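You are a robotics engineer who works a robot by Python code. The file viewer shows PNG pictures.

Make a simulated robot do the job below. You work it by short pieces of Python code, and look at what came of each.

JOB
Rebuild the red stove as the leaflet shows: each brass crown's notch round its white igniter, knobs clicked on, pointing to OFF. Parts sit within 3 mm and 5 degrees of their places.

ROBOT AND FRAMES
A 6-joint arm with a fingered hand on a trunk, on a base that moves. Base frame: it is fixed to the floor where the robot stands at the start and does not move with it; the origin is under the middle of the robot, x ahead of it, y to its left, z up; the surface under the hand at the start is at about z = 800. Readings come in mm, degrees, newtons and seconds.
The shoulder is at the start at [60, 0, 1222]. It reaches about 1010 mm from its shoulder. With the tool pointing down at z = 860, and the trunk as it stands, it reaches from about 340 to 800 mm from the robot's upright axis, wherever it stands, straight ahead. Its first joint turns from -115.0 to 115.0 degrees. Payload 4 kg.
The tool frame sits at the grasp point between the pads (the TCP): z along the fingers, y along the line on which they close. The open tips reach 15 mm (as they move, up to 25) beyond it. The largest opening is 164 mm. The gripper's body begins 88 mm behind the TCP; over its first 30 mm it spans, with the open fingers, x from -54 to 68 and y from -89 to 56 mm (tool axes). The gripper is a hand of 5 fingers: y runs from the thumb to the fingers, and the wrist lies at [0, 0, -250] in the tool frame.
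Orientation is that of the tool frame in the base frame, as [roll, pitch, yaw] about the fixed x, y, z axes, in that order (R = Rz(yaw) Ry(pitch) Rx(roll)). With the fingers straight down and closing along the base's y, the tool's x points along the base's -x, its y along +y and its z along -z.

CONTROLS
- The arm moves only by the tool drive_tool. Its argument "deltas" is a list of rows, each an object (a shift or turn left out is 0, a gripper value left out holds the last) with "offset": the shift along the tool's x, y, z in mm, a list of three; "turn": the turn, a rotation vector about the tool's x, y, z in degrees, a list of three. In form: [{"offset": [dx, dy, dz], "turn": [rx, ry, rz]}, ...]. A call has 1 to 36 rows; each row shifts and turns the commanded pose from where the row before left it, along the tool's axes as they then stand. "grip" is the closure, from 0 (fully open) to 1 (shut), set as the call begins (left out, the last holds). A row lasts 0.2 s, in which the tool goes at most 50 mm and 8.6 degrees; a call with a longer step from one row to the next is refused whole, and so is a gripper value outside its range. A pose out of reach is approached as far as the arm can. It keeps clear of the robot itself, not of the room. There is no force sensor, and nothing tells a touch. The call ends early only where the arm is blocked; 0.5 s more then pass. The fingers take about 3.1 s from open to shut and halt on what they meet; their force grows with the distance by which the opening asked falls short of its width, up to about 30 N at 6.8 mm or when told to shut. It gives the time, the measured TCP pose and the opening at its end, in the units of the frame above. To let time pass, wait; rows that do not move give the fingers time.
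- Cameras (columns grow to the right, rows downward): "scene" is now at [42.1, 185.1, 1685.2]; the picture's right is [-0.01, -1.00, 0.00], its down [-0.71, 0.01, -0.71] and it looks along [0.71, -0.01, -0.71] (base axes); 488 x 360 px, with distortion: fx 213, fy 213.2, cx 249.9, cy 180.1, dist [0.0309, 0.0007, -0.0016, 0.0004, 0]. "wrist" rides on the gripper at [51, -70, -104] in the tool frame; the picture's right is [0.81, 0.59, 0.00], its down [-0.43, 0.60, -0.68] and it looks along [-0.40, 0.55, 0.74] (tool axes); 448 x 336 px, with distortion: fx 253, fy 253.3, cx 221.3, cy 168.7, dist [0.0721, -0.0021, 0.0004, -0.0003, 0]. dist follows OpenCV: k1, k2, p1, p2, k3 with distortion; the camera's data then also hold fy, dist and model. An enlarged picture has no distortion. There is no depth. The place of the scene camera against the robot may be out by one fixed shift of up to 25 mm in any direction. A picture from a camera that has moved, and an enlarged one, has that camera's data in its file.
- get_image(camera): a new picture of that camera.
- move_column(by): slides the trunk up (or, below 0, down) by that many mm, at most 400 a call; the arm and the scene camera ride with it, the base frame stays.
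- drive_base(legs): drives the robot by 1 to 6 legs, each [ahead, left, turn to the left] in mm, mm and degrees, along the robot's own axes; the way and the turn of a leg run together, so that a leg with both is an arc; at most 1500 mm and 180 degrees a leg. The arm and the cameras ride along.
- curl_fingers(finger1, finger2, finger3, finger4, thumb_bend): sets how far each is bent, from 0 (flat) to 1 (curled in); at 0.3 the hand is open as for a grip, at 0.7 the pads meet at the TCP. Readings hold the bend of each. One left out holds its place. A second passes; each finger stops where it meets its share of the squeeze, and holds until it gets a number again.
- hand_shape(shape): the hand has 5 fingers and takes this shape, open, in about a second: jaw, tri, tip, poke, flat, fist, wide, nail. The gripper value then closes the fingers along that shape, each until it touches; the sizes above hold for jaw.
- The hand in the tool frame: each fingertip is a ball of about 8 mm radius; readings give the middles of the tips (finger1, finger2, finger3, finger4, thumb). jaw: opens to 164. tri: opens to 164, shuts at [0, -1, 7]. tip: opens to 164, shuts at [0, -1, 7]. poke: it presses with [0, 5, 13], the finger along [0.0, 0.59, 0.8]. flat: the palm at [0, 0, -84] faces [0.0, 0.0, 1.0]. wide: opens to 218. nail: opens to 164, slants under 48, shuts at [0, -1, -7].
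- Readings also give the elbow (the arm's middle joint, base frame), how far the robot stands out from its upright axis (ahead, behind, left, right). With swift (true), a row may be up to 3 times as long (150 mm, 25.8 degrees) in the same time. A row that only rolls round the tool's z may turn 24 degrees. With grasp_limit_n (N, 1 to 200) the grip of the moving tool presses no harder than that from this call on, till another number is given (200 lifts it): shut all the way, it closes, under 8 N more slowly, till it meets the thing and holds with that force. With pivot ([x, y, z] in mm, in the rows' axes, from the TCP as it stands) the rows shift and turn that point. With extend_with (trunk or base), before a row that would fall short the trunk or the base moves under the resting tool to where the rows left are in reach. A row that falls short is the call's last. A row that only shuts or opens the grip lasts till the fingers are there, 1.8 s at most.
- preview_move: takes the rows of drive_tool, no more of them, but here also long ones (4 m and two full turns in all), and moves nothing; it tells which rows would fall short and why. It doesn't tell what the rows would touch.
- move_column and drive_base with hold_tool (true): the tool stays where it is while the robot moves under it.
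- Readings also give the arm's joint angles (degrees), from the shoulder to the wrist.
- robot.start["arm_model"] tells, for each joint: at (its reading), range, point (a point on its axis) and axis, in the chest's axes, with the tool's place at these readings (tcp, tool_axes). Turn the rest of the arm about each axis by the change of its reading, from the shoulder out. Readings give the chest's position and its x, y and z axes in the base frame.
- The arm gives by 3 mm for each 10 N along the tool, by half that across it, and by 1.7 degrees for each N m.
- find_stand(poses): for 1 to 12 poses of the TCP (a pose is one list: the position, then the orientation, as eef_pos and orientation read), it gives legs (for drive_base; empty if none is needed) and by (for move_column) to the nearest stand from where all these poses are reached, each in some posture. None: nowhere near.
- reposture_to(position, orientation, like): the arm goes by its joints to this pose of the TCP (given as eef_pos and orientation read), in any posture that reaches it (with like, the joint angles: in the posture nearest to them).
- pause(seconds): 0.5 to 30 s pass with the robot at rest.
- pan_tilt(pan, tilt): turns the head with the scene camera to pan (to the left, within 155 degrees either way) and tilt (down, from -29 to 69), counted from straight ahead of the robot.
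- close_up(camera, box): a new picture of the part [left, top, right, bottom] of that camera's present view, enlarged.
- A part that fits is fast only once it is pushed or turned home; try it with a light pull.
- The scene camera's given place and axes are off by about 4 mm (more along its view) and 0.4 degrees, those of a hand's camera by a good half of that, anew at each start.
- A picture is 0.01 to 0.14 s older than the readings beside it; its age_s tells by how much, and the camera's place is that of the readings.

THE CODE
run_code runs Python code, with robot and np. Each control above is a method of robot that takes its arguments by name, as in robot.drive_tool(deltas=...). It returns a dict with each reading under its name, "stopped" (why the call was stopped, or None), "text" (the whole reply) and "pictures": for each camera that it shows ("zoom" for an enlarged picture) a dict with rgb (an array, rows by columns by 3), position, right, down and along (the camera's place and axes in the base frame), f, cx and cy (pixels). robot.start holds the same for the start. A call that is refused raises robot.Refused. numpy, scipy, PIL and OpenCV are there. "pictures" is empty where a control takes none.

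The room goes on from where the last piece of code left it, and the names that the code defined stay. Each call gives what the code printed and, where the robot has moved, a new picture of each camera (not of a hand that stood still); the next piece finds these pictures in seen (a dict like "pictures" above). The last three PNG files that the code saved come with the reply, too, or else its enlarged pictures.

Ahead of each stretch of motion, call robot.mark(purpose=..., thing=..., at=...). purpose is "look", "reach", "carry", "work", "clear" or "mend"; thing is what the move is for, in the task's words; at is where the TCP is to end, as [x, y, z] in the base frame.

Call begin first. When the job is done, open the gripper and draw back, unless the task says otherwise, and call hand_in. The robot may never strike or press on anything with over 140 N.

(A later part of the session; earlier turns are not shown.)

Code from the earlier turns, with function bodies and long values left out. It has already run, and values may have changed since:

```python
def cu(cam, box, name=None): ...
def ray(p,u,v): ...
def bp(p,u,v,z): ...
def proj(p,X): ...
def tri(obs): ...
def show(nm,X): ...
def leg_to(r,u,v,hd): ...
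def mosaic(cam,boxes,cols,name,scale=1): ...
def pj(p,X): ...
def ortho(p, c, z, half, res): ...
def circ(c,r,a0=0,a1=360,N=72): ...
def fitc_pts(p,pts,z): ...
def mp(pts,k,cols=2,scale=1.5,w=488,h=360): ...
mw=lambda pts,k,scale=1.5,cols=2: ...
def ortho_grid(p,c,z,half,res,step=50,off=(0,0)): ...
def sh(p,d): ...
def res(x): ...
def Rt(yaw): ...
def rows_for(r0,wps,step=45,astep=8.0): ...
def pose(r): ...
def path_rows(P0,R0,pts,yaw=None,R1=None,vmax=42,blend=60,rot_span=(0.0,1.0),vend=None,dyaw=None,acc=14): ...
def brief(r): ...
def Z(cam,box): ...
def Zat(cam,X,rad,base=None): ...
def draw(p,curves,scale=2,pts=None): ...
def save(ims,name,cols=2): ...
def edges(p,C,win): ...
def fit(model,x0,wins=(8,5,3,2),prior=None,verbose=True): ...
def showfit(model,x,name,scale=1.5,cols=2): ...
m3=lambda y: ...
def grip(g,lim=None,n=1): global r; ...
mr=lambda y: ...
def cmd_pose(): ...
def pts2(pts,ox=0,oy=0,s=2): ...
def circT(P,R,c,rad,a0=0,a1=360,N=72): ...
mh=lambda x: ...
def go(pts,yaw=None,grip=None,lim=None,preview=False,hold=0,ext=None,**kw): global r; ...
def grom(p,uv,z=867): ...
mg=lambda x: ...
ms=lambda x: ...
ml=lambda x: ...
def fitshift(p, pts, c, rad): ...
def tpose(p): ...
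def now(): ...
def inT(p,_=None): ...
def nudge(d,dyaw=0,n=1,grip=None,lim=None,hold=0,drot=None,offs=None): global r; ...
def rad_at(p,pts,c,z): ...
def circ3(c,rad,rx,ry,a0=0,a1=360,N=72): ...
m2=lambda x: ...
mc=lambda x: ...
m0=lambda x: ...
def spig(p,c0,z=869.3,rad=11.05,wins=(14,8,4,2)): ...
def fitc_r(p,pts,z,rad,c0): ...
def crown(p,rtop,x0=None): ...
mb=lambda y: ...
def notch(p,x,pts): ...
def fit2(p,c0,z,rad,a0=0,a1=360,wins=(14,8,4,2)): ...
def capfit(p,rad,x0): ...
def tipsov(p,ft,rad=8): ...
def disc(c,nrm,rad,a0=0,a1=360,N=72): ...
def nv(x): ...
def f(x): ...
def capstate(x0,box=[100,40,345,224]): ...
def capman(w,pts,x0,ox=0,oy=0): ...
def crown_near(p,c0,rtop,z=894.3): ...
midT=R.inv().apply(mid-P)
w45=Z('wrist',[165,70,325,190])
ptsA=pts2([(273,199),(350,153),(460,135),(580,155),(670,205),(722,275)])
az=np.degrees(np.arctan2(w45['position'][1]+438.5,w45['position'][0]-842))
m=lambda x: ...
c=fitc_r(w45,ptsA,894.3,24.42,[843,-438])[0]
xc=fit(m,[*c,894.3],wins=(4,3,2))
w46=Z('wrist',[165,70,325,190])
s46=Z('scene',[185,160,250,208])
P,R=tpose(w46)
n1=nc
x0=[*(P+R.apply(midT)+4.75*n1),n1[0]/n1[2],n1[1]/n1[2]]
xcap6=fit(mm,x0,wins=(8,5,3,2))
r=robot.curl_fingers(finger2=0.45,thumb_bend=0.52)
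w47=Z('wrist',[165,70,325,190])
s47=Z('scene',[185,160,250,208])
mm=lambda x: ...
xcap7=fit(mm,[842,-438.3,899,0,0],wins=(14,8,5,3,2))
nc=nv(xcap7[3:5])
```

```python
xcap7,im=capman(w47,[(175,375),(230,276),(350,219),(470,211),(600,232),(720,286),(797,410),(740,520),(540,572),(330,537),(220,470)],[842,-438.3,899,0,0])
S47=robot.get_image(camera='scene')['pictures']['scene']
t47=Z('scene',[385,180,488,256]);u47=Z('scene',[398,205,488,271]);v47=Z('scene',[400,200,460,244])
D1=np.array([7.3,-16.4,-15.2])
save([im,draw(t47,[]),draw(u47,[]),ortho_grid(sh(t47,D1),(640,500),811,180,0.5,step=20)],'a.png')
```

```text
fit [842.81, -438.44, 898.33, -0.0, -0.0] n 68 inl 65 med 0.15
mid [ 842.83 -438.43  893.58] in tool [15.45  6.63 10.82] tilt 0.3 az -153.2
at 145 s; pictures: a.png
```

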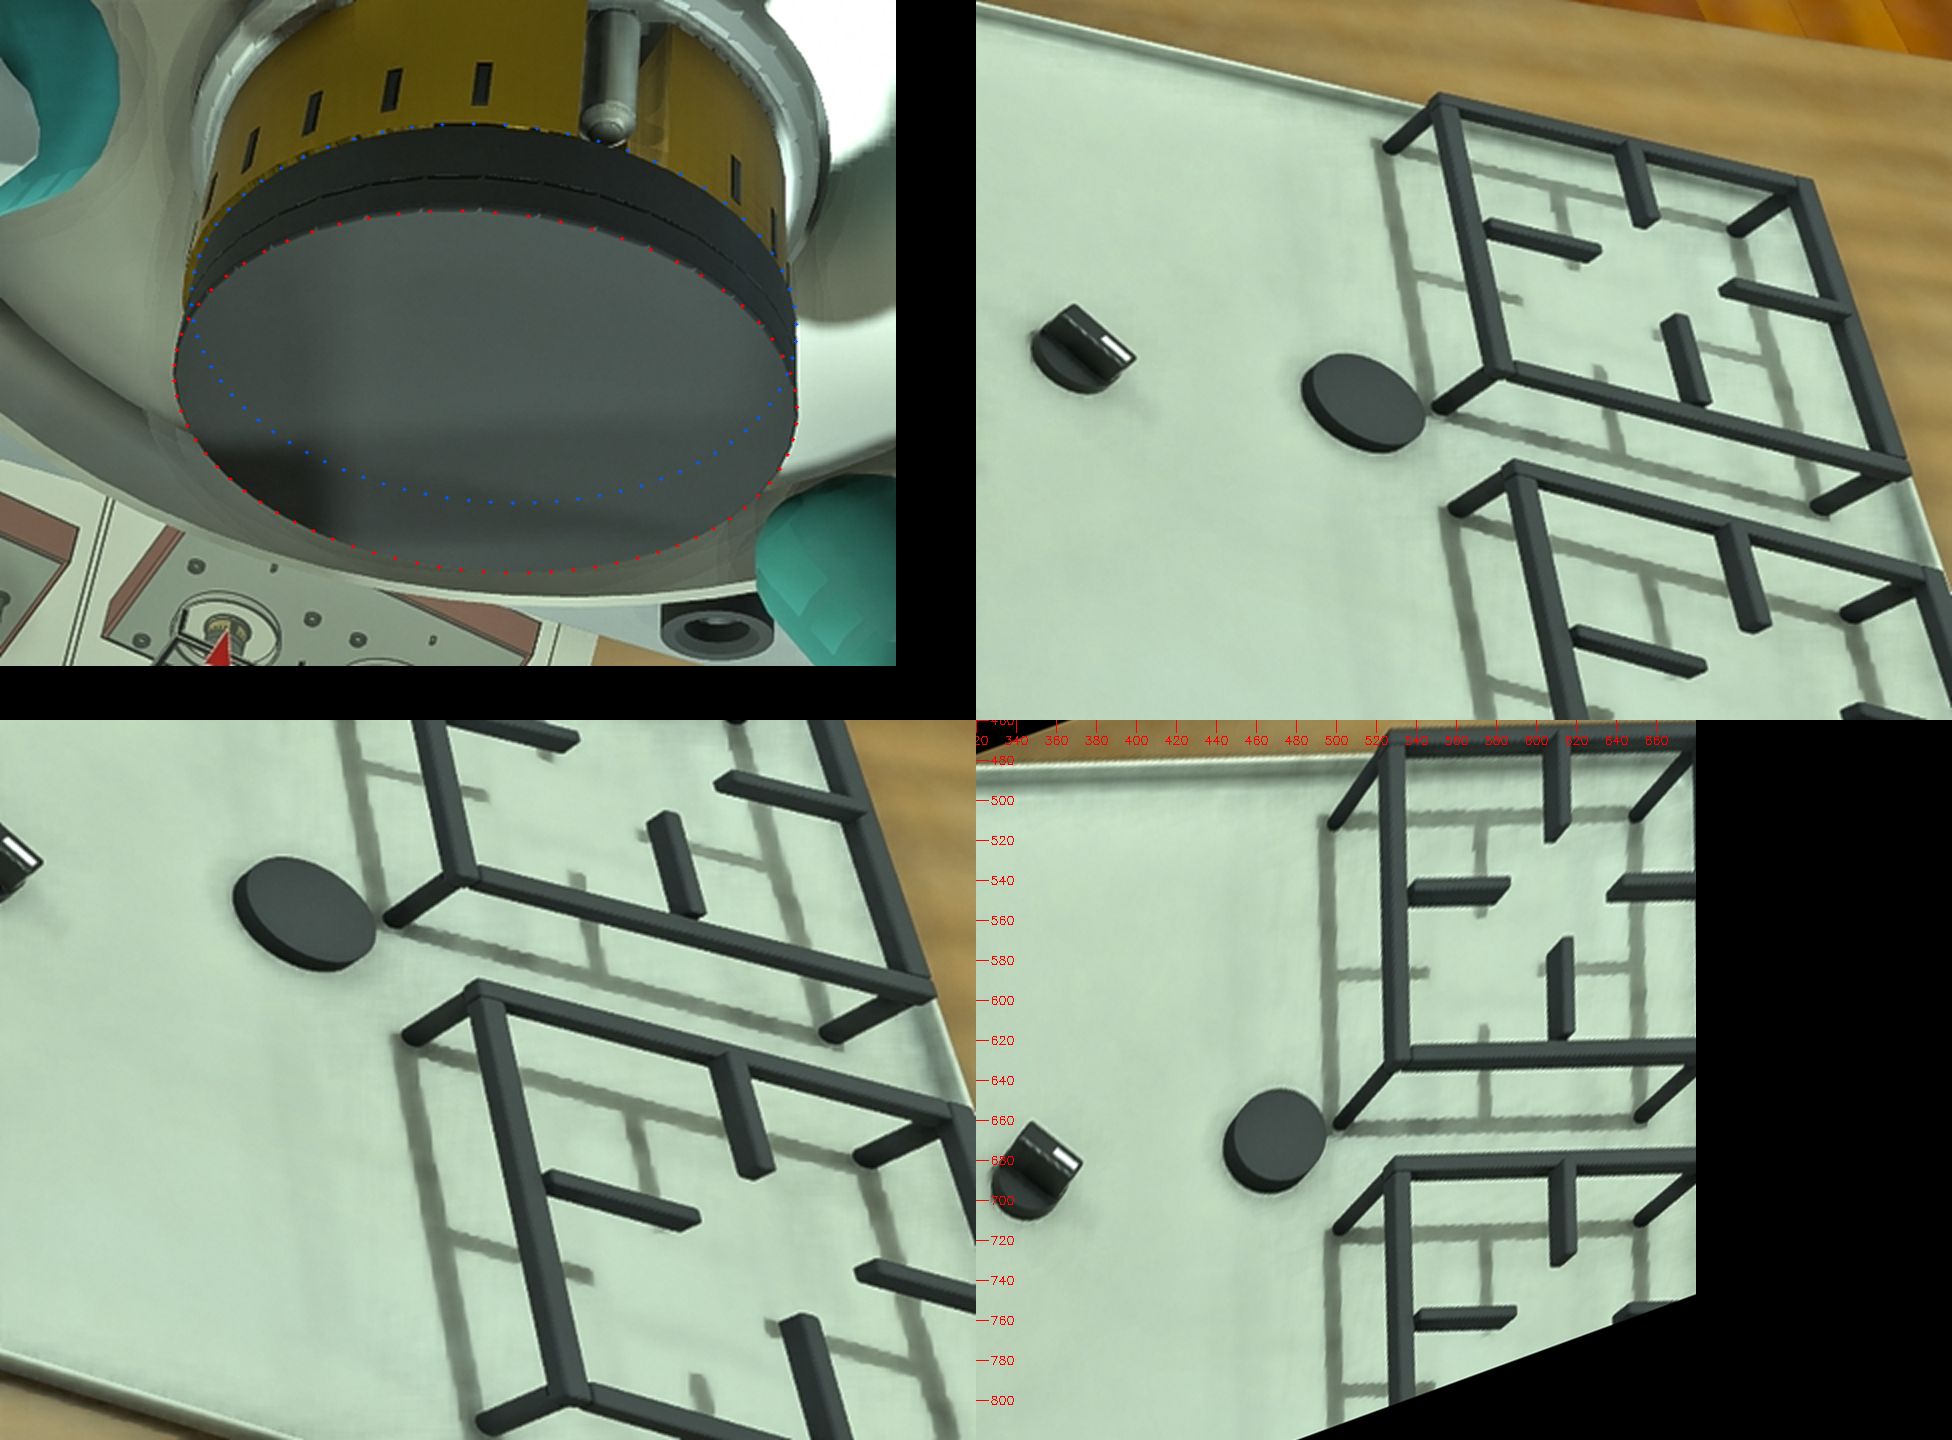

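```python
robot.mark(purpose="reach", thing="small black cap", at=[667,447,925])
go([[835,-420,990],[800,-120,1090],[720,220,1090],[667,447,1000],[667,447,925]],yaw=0,blend=80,rot_span=(0.04,0.7))
r=robot.hand_shape(shape="nail");brief(r);print(r['fingertips'],r['bend'])
w48=Z('wrist',[100,0,345,184]);s48=Z('scene',[380,170,470,236])
save([draw(w48,[]),draw(s48,[])],'a.png')
```

```text
t 151.3 pos [667.9, 446.8, 924.6] ori [179.7, 0.1, 0.0] w 99.6 stopped None j [35.8, 58.3, 0.0, 66.3, 0.3, 55.4, -118.0] chest [1324.0, 140.7, 1221.1] {}
err [ 0.9 -0.2 -0.4] rows 28
t 152.2 pos [668.0, 446.9, 924.6] ori [179.7, 0.1, 0.0] w 160.0 stopped None j [35.8, 58.3, 0.0, 66.3, 0.3, 55.4, -118.0] chest [1324.0, 140.8, 1221.1] {}
[[113.2, -36.9, -11.1], [50.5, 70.4, 8.0], [-54.2, 74.5, 5.9], [-113.6, -36.7, -11.5], [0.0, -87.9, 7.1]] [0.0, 0.32, 0.29, 0.0, 0.31]
at 152 s; pictures: scene, wrist, a.png
```

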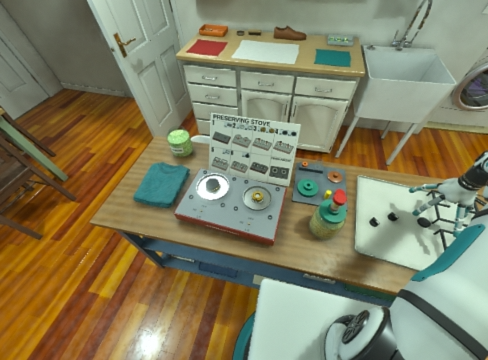

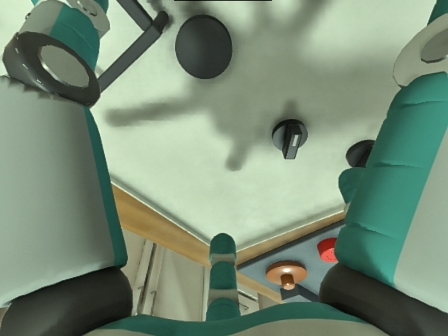

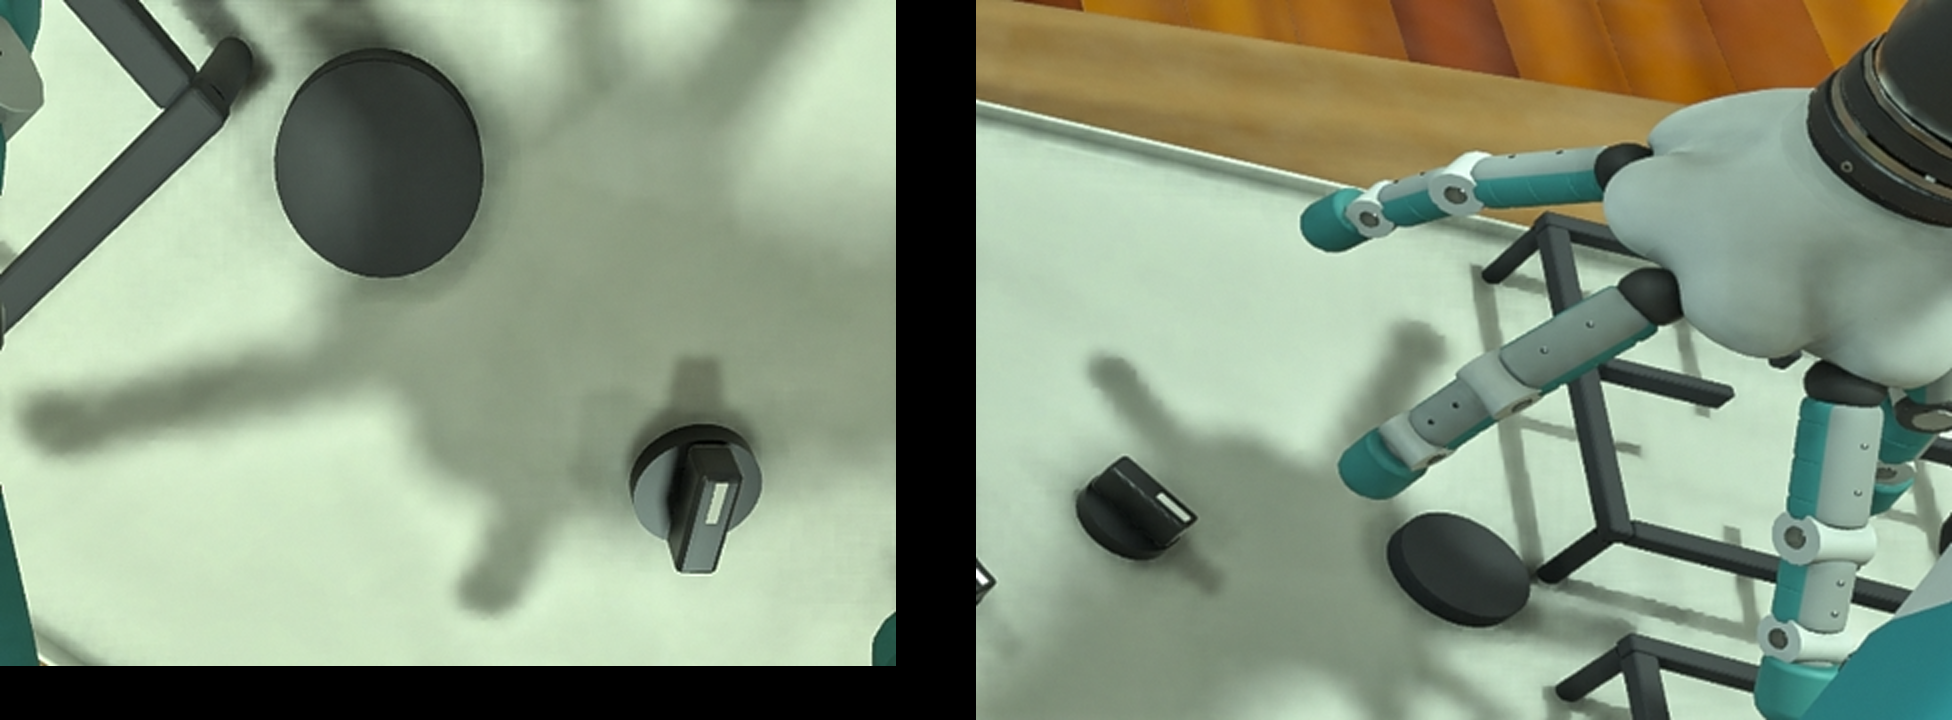

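```python
k48=Z('wrist',[252,112,327,168]);g48=Z('wrist',[95,0,215,90])
a=fitc_pts(w48,pts2([(275,165),(380,60),(483,170),(385,277)]),811.5);print('capS',a)
xcs=fit(lambda x:[(w48,circ([x[0],x[1],811.5],x[2]))],[*a[0][:2],a[1]],wins=(3,2))
print('foot',bp(w48,*pts2([(233,58)])[0],806))
for z in (840,844,848): print(z,'corner',bp(w48,*pts2([(194,106)])[0],z),'bar outer',bp(w48,*pts2([(222,125)])[0],z),bp(w48,*pts2([(5,333)])[0],z))
print('knob',fitc_pts(w48,pts2([(632,490),(697,441),(761,490),(650,535)]),808))
robot.mark(purpose="reach", thing="small black cap", at=[666,445,880])
go([[666,445,880]],yaw=0,grip=0.74,vmax=12,hold=7)
print(r['fingertips'],r['bend'])
w49=Z('wrist',[100,20,345,204]);s49=Z('scene',[385,180,465,239])
save([tipsov(w49,r['fingertips']),draw(s49,[])],'a.png')
```

```text
capS (array([665.83, 466.82, 811.5 ]), np.float64(22.78), 0.04)
fit [665.64, 466.78, 22.79] n 66 inl 60 med 0.27
foot [654.62 502.03 806.  ]
840 corner [653.16 502.82 840.  ] bar outer [654.98 497.54 840.  ] [587.94 495.51 840.  ]
844 corner [654.55 503.11 844.  ] bar outer [656.33 497.93 844.  ] [590.71 495.95 844.  ]
848 corner [655.93 503.39 848.  ] bar outer [657.68 498.33 848.  ] [593.49 496.39 848.  ]
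knob (array([683.62, 344.25, 808.  ]), np.float64(18.42), 0.13)
t 155.1 pos [665.8, 443.5, 879.0] ori [179.7, 0.1, 0.0] w 45.2 stopped None j [35.5, 63.1, 0.0, 64.5, 0.3, 52.5, -117.7] chest [1324.0, 140.8, 1221.1] {}
err [-0.2 -1.5 -1. ] rows 12
[[113.2, -36.9, -11.1], [17.6, 23.5, -7.7], [-17.2, 23.1, -8.3], [-111.8, -35.9, -10.3], [0.1, -31.2, -7.8]] [0.0, 0.65, 0.65, 0.0, 0.53]
at 155 s; pictures: scene, wrist, a.png
```

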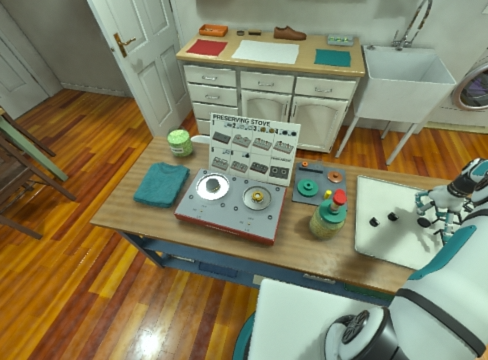

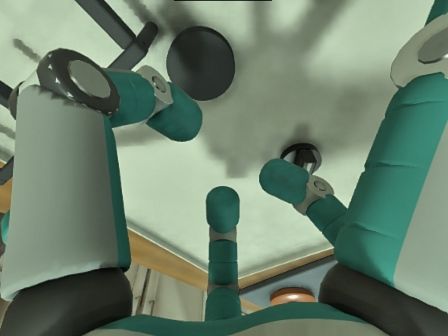

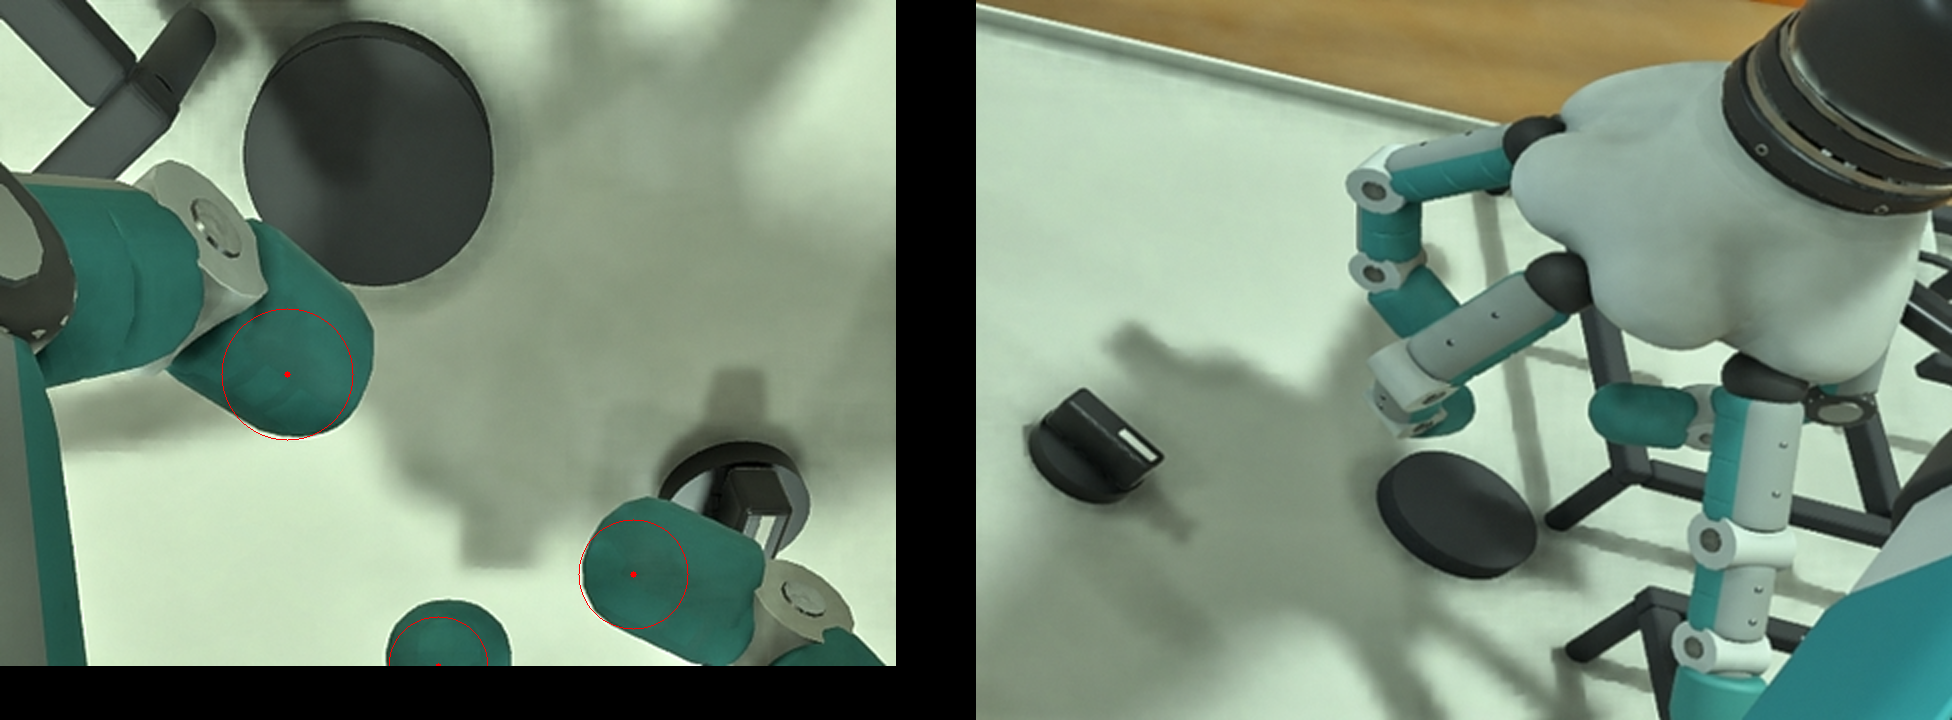

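```python
def bpx(p,u,v,xp):
    o,d=ray(p,u,v);return o+d*(xp-o[0])/d[0]
P,R=now();tipb=P+R.apply(r['fingertips'][4])
ss=sh(s49,D1)
q=[bpx(ss,*pts2([pt],976)[0],xp) for pt,xp in (((1612,416),P[0]),((1703,436),P[0]+11),((1840,411),P[0]+13),((1590,412),P[0]))]
for v in q: print(v-P,v-q[0]+tipb-P)
print(tipb-P)
z=Z('scene',[425,195,470,228]);save([draw(z,[])],'a.png')
```

```text
[ 0.   35.62 -2.81] [ 0.12 31.24  7.64]
[11.   51.54 12.32] [11.12 47.17 22.77]
[13.   70.06 43.66] [13.12 65.69 54.11]
[ 0.   29.6  -3.77] [ 0.12 25.23  6.67]
[ 0.12 31.24  7.64]
at 155 s; pictures: a.png
```

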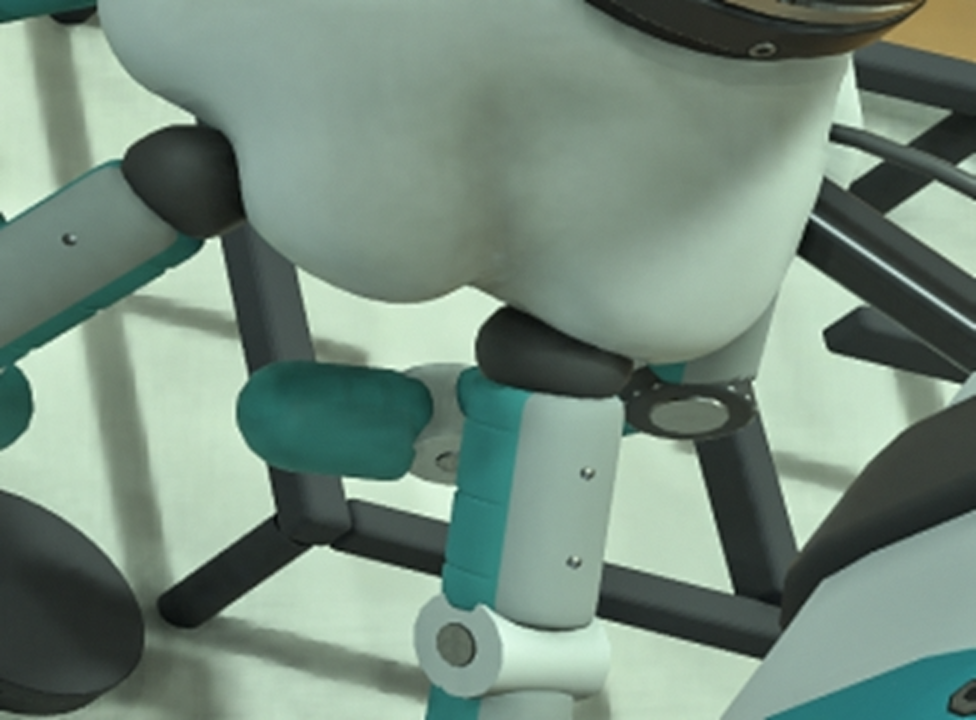

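```python
robot.mark(purpose="reach", thing="small black cap", at=[656.5,429,813])
go([[656.5,429,850],[656.5,429,813]],yaw=-10,vmax=14,acc=8,blend=20,rot_span=(0,0.6))
print(r['fingertips'],r['bend'],now()[0])
w50=Z('wrist',[100,40,345,224]);s50=Z('scene',[385,185,465,244])
save([tipsov(w50,r['fingertips']),draw(s50,[])],'a.png')
```

```text
t 156.9 pos [654.9, 429.1, 815.4] ori [-179.9, -0.3, -9.7] w 42.6 stopped None j [33.8, 71.0, 0.0, 59.6, -0.1, 49.4, -106.1] chest [1323.9, 140.7, 1221.1] {}
err [-1.6  0.1  2.4] rows 7
[[111.1, -36.3, -9.2], [16.9, 24.3, -7.1], [-17.2, 24.1, -8.0], [-111.8, -35.9, -10.3], [0.2, -29.6, -8.2]] [0.0, 0.64, 0.64, 0.0, 0.53] [654.51 427.9  814.28]
at 157 s; pictures: scene, wrist, a.png
```

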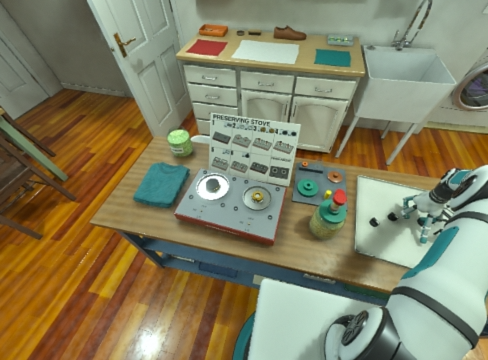

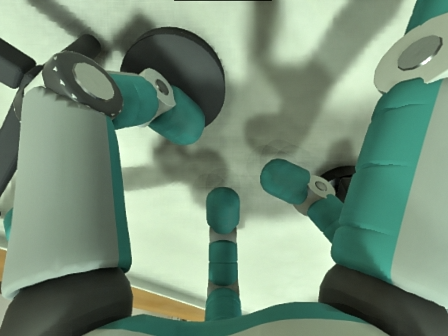

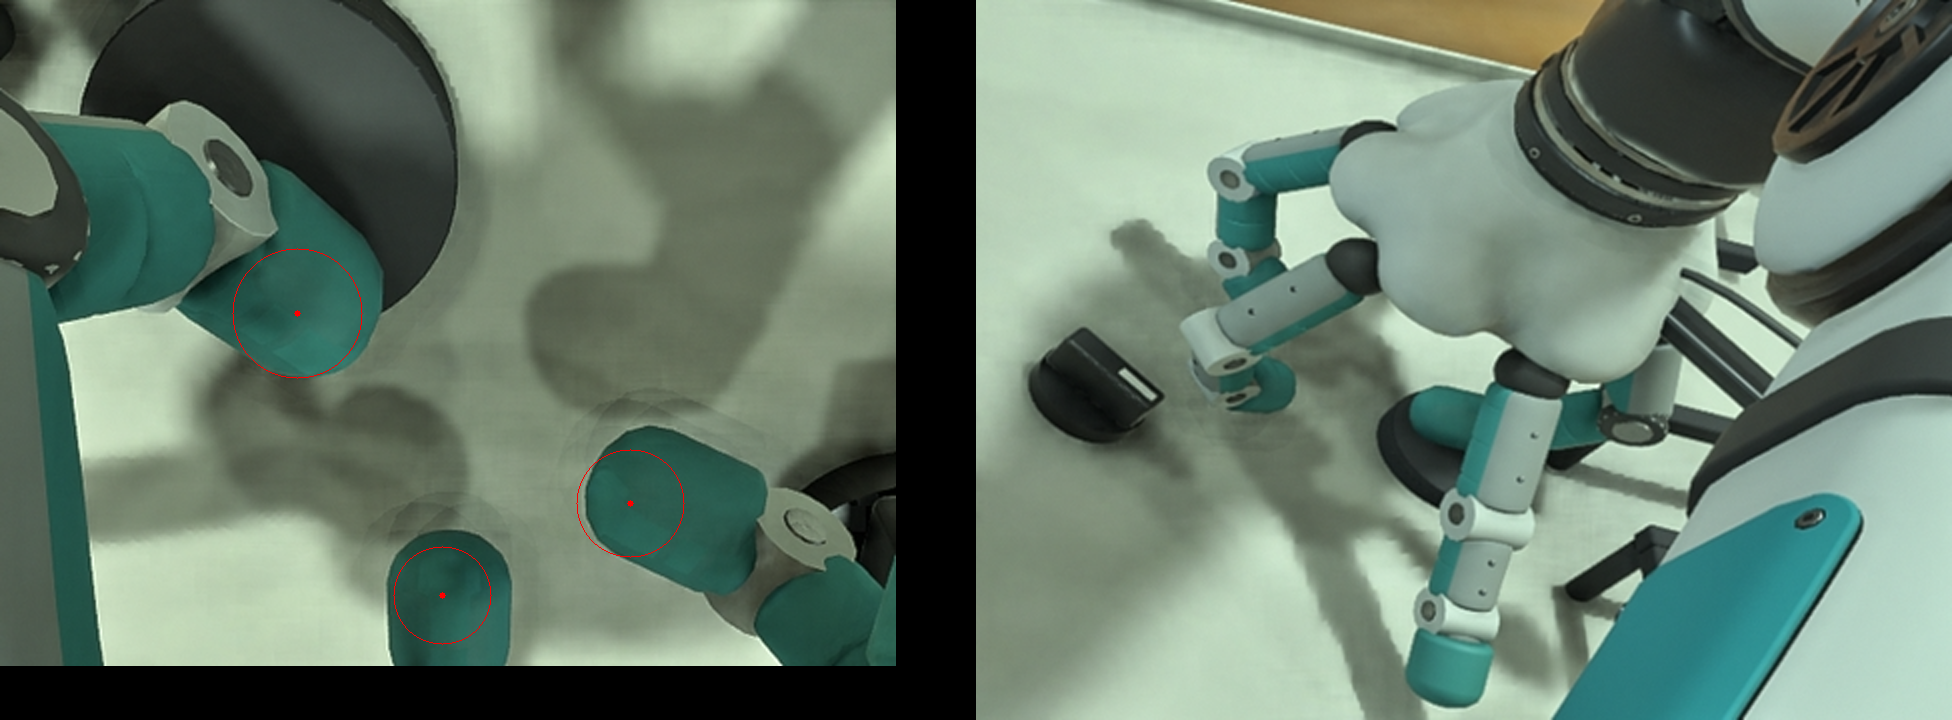

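```python
robot.mark(purpose="work", thing="small black cap", at=[613,372,812])
Pc,_=cmd_pose()
go([Pc+[-33,-14,-1.2],Pc+[-43.7,-56.8,-1.2]],yaw=-10,vmax=12,acc=6,blend=18)
print(r['fingertips'],now()[0])
w51=Z('wrist',[90,10,290,160]);s51=Z('scene',[370,170,450,229])
save([tipsov(w51,r['fingertips']),draw(s51,[])],'a.png')
```

```text
t 158.8 pos [613.5, 371.8, 810.4] ori [-179.9, -0.3, -9.7] w 42.3 stopped None j [28.1, 74.6, 0.0, 52.9, -0.1, 52.6, -100.3] chest [1323.7, 140.4, 1221.1] {}
err [ 0.42 -0.11 -1.62] rows 8
[[111.1, -36.3, -9.2], [16.9, 24.3, -7.1], [-17.2, 24.1, -8.0], [-111.8, -35.9, -10.3], [-0.8, -29.6, -6.5]] [612.23 371.4  811.73]
at 159 s; pictures: scene, wrist, a.png
```

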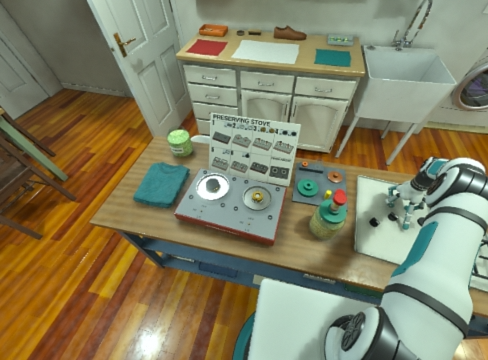

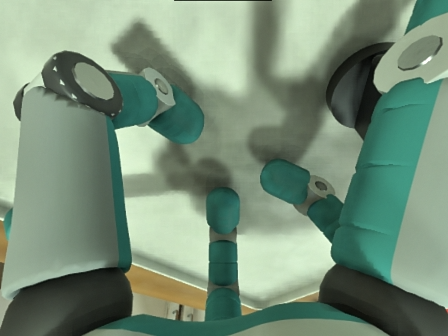

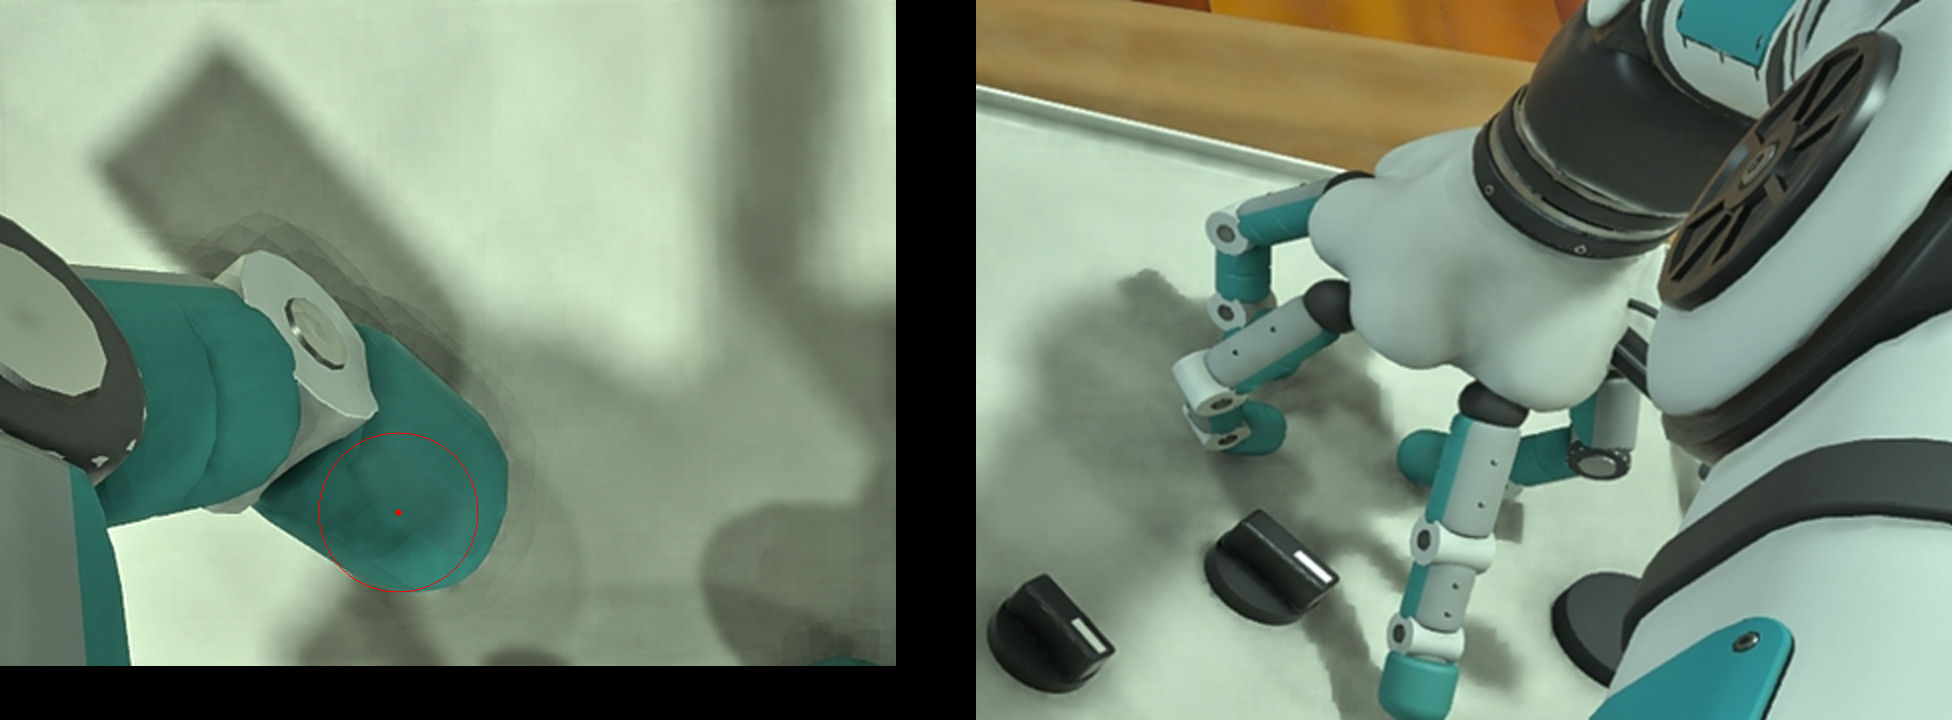

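```python
robot.mark(purpose="mend", thing="small black cap", at=[642.5,417,872])
go([[620,383,860],[642.5,417,872]],yaw=-25,vmax=25,blend=25)
r=robot.curl_fingers(finger1=0.48,finger2=0.5,finger3=0.5,finger4=0.48,thumb_bend=0.3);print(r['fingertips'],r['bend'])
w52=Z('wrist',[60,0,260,150]);s52=Z('scene',[375,170,465,236])
save([draw(w52,[circ([665.7,466.8,811.5],22.8)]),draw(s52,[])],'a.png')
```

```text
t 160.3 pos [641.8, 417.8, 869.9] ori [179.8, 0.1, -25.0] w 42.4 stopped None j [32.6, 65.6, 0.0, 61.1, 0.1, 53.2, -89.7] chest [1324.0, 140.6, 1221.1] {}
err [-0.7  0.8 -2.1] rows 5
[[93.5, -30.5, 3.8], [20.7, 30.0, -2.3], [-20.9, 28.7, -2.3], [-97.2, -32.1, 1.0], [-0.3, -54.0, 4.4]] [0.22, 0.58, 0.59, 0.2, 0.45]
at 161 s; pictures: scene, wrist, a.png
```

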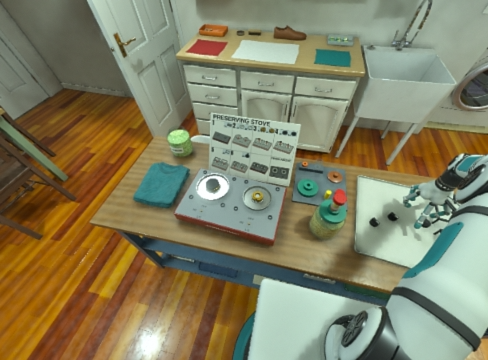

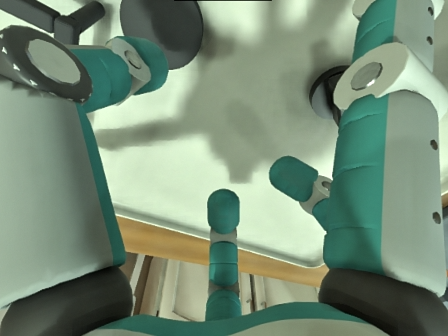

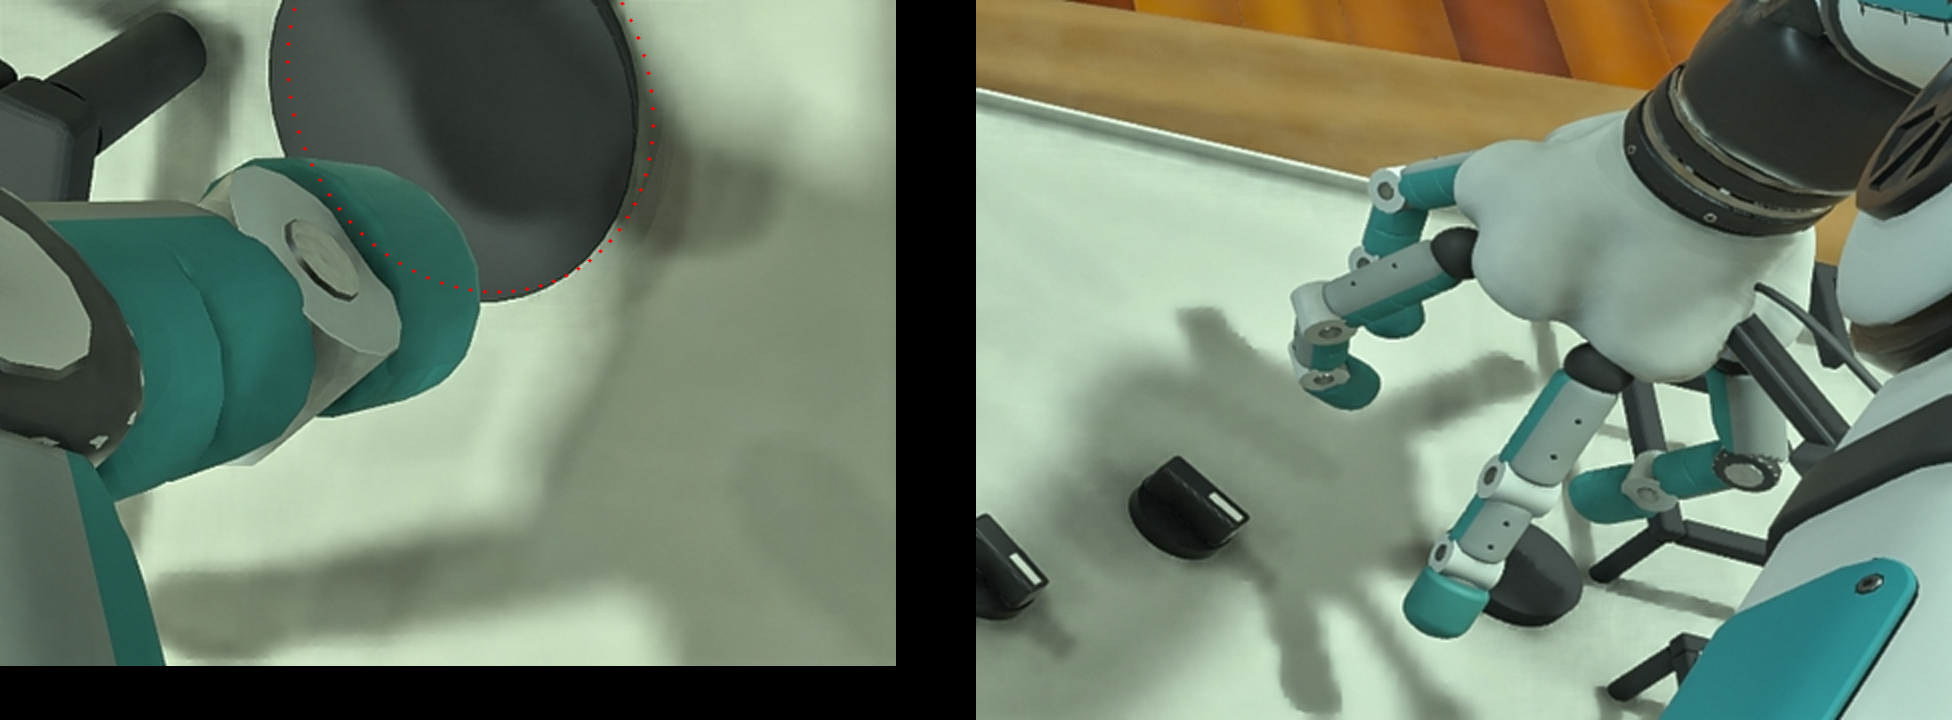

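```python
print(fitc_pts(w52,pts2([(270,70),(284,150),(490,301),(590,262),(634,140),(608,10)]),811.5))
print('foot',bp(w52,*pts2([(177,50)])[0],806),tpose(w52)[0],cmd_pose()[0])
r=robot.pause(seconds=1.5);print(r['fingertips'],r['bend'])
```

```text
(array([663.65, 468.15, 811.5 ]), np.float64(23.12), 0.32)
foot [652.36 502.41 806.  ] [639.7  417.09 871.  ] [642.24 416.88 871.76]
[[83.8, -27.3, 8.0], [25.0, 35.4, 1.9], [-24.5, 32.9, 2.0], [-76.8, -24.4, 9.6], [-0.3, -65.0, 8.0]] [0.3, 0.54, 0.55, 0.34, 0.46]
at 163 s; pictures: scene, wrist
```

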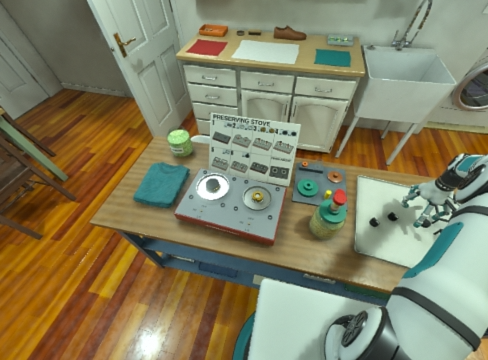

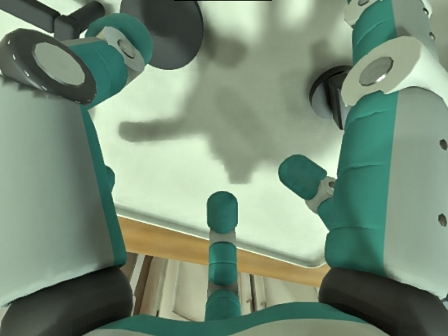

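```python
r=robot.drive_tool(deltas=[{}],grasp_limit_n=30);print(r['fingertips'],r['bend'])
r=robot.curl_fingers(finger1=0.48,finger2=0.5,finger3=0.5,finger4=0.48,thumb_bend=0.3);print(r['fingertips'],r['bend'],r['clock'])
```

```text
[[69.3, -22.4, 11.1], [29.5, 40.3, 6.9], [-27.5, 39.3, 5.7], [-66.7, -21.1, 9.3], [-0.7, -81.4, 8.8]] [0.37, 0.5, 0.5, 0.39, 0.34]
[[53.0, -16.7, 7.8], [29.1, 39.9, 6.4], [-28.7, 39.6, 6.9], [-49.3, -16.6, 5.5], [-0.5, -91.9, 5.6]] [0.47, 0.5, 0.5, 0.48, 0.31] 164.8
at 165 s; pictures: scene, wrist
```

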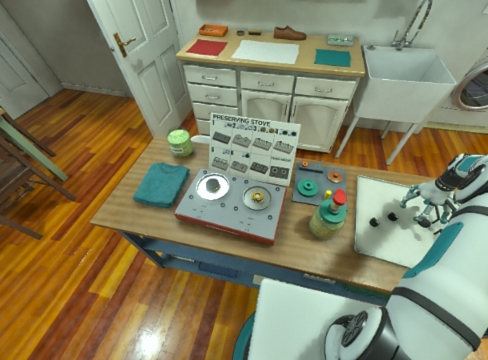

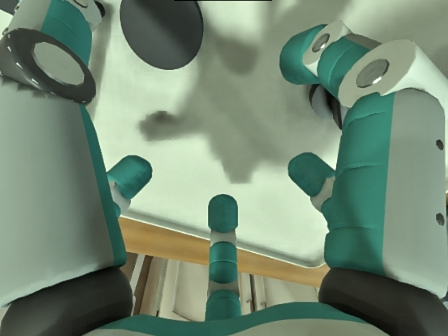

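```python
robot.mark(purpose="reach", thing="small black cap", at=[643,419.5,821])
Pc,_=cmd_pose();tg=np.array([Pc[0]+0.3,Pc[1]+2.5,821])
go([tg+[0,0,35],tg],yaw=-25,vmax=14,acc=8,blend=12)
print(r['fingertips'],now()[0])
w53=Z('wrist',[60,0,260,150]);s53=Z('scene',[375,180,465,246])
save([draw(w53,[]),draw(s53,[])],'a.png')
```

```text
t 166.2 pos [643.0, 417.9, 821.2] ori [179.9, 0.0, -24.9] w 77.1 stopped None j [32.6, 71.3, 0.0, 58.0, 0.1, 50.6, -89.8] chest [1323.8, 140.7, 1221.1] {}
err [ 0.58 -1.94  0.2 ] rows 5
[[51.0, -15.7, 7.8], [29.1, 39.9, 6.4], [-28.7, 39.6, 6.9], [-49.3, -16.6, 5.5], [-0.5, -91.9, 5.6]] [643.04 417.04 821.39]
at 166 s; pictures: scene, wrist, a.png
```

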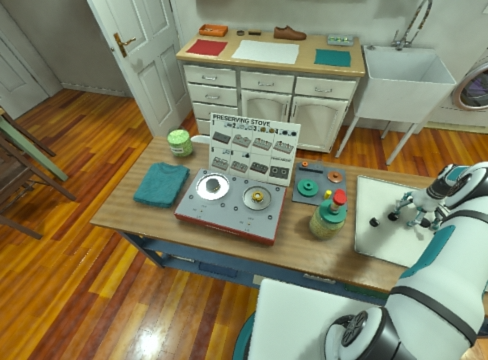

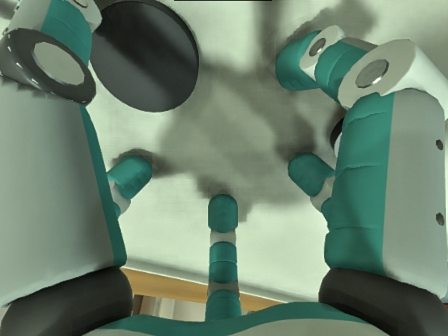

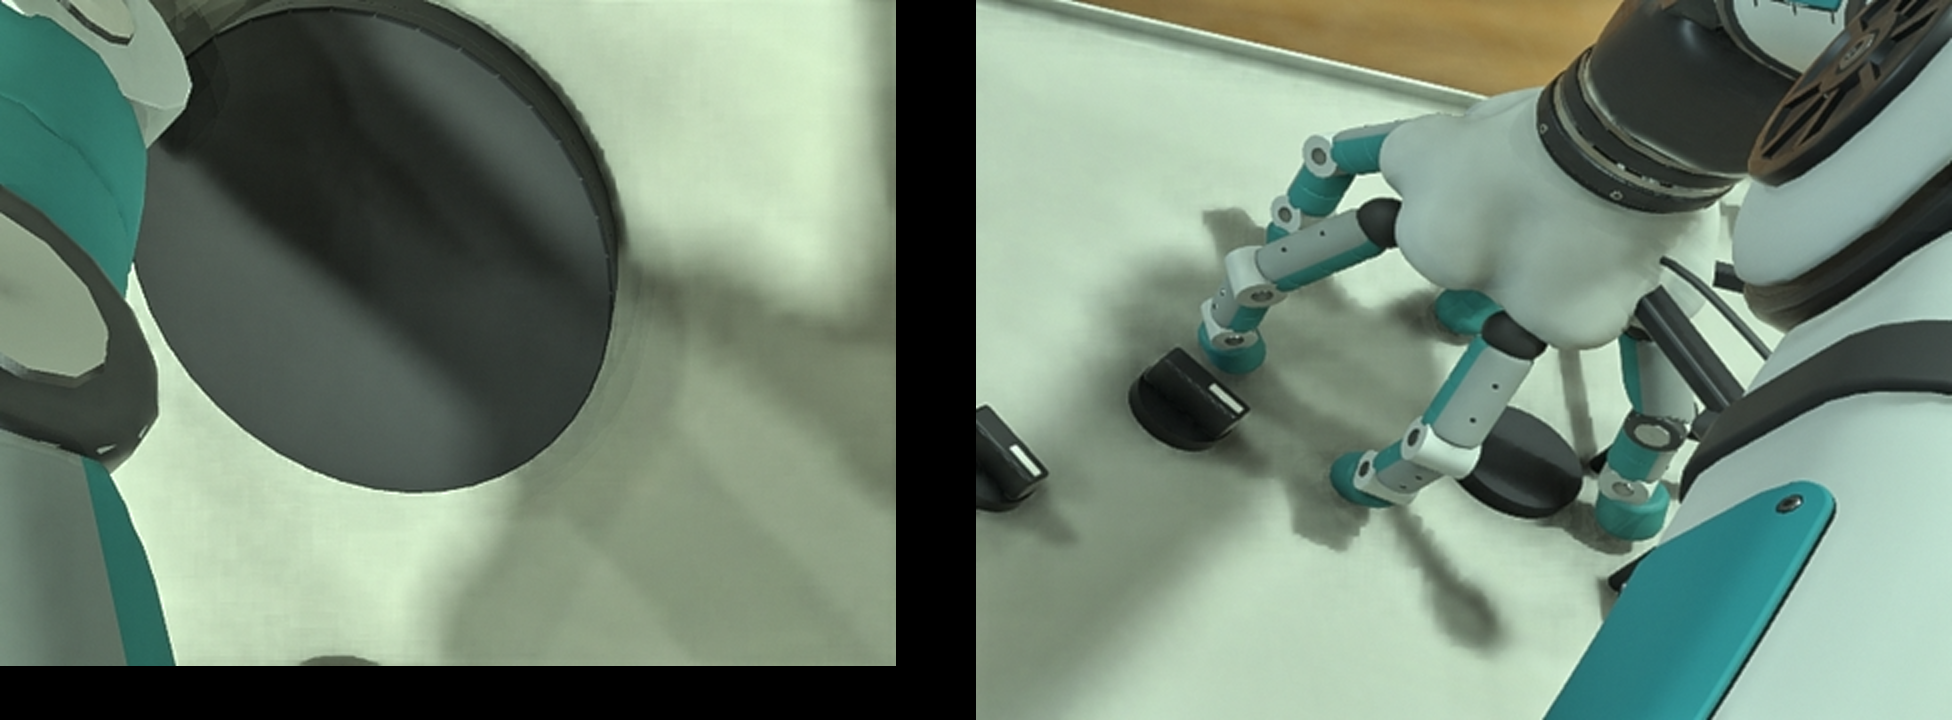

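```python
a=fitc_pts(w53,pts2([(140,275),(260,440),(410,492),(560,430),(612,290),(540,120),(330,8)]),811.5);P,R=tpose(w53);print(a,R.inv().apply(a[0]-P))
robot.mark(purpose="work", thing="small black cap", at=[633,404,821.5])
r=robot.curl_fingers(thumb_bend=0.58);print(r['fingertips'],r['bend'],r['clock'])
w54=Z('wrist',[80,10,320,190]);s54=Z('scene',[375,180,465,246])
save([draw(w54,[]),draw(s54,[])],'a.png')
```

```text
(array([665.66, 467.16, 811.5 ]), np.float64(22.72), 0.14) [ -0.53 -55.01   9.71]
[[51.0, -15.7, 7.8], [29.1, 39.9, 6.4], [-28.7, 39.6, 6.9], [-49.3, -16.6, 5.5], [-0.2, -16.8, 0.8]] [0.48, 0.5, 0.5, 0.48, 0.62] 167.4
at 167 s; pictures: scene, wrist, a.png
```

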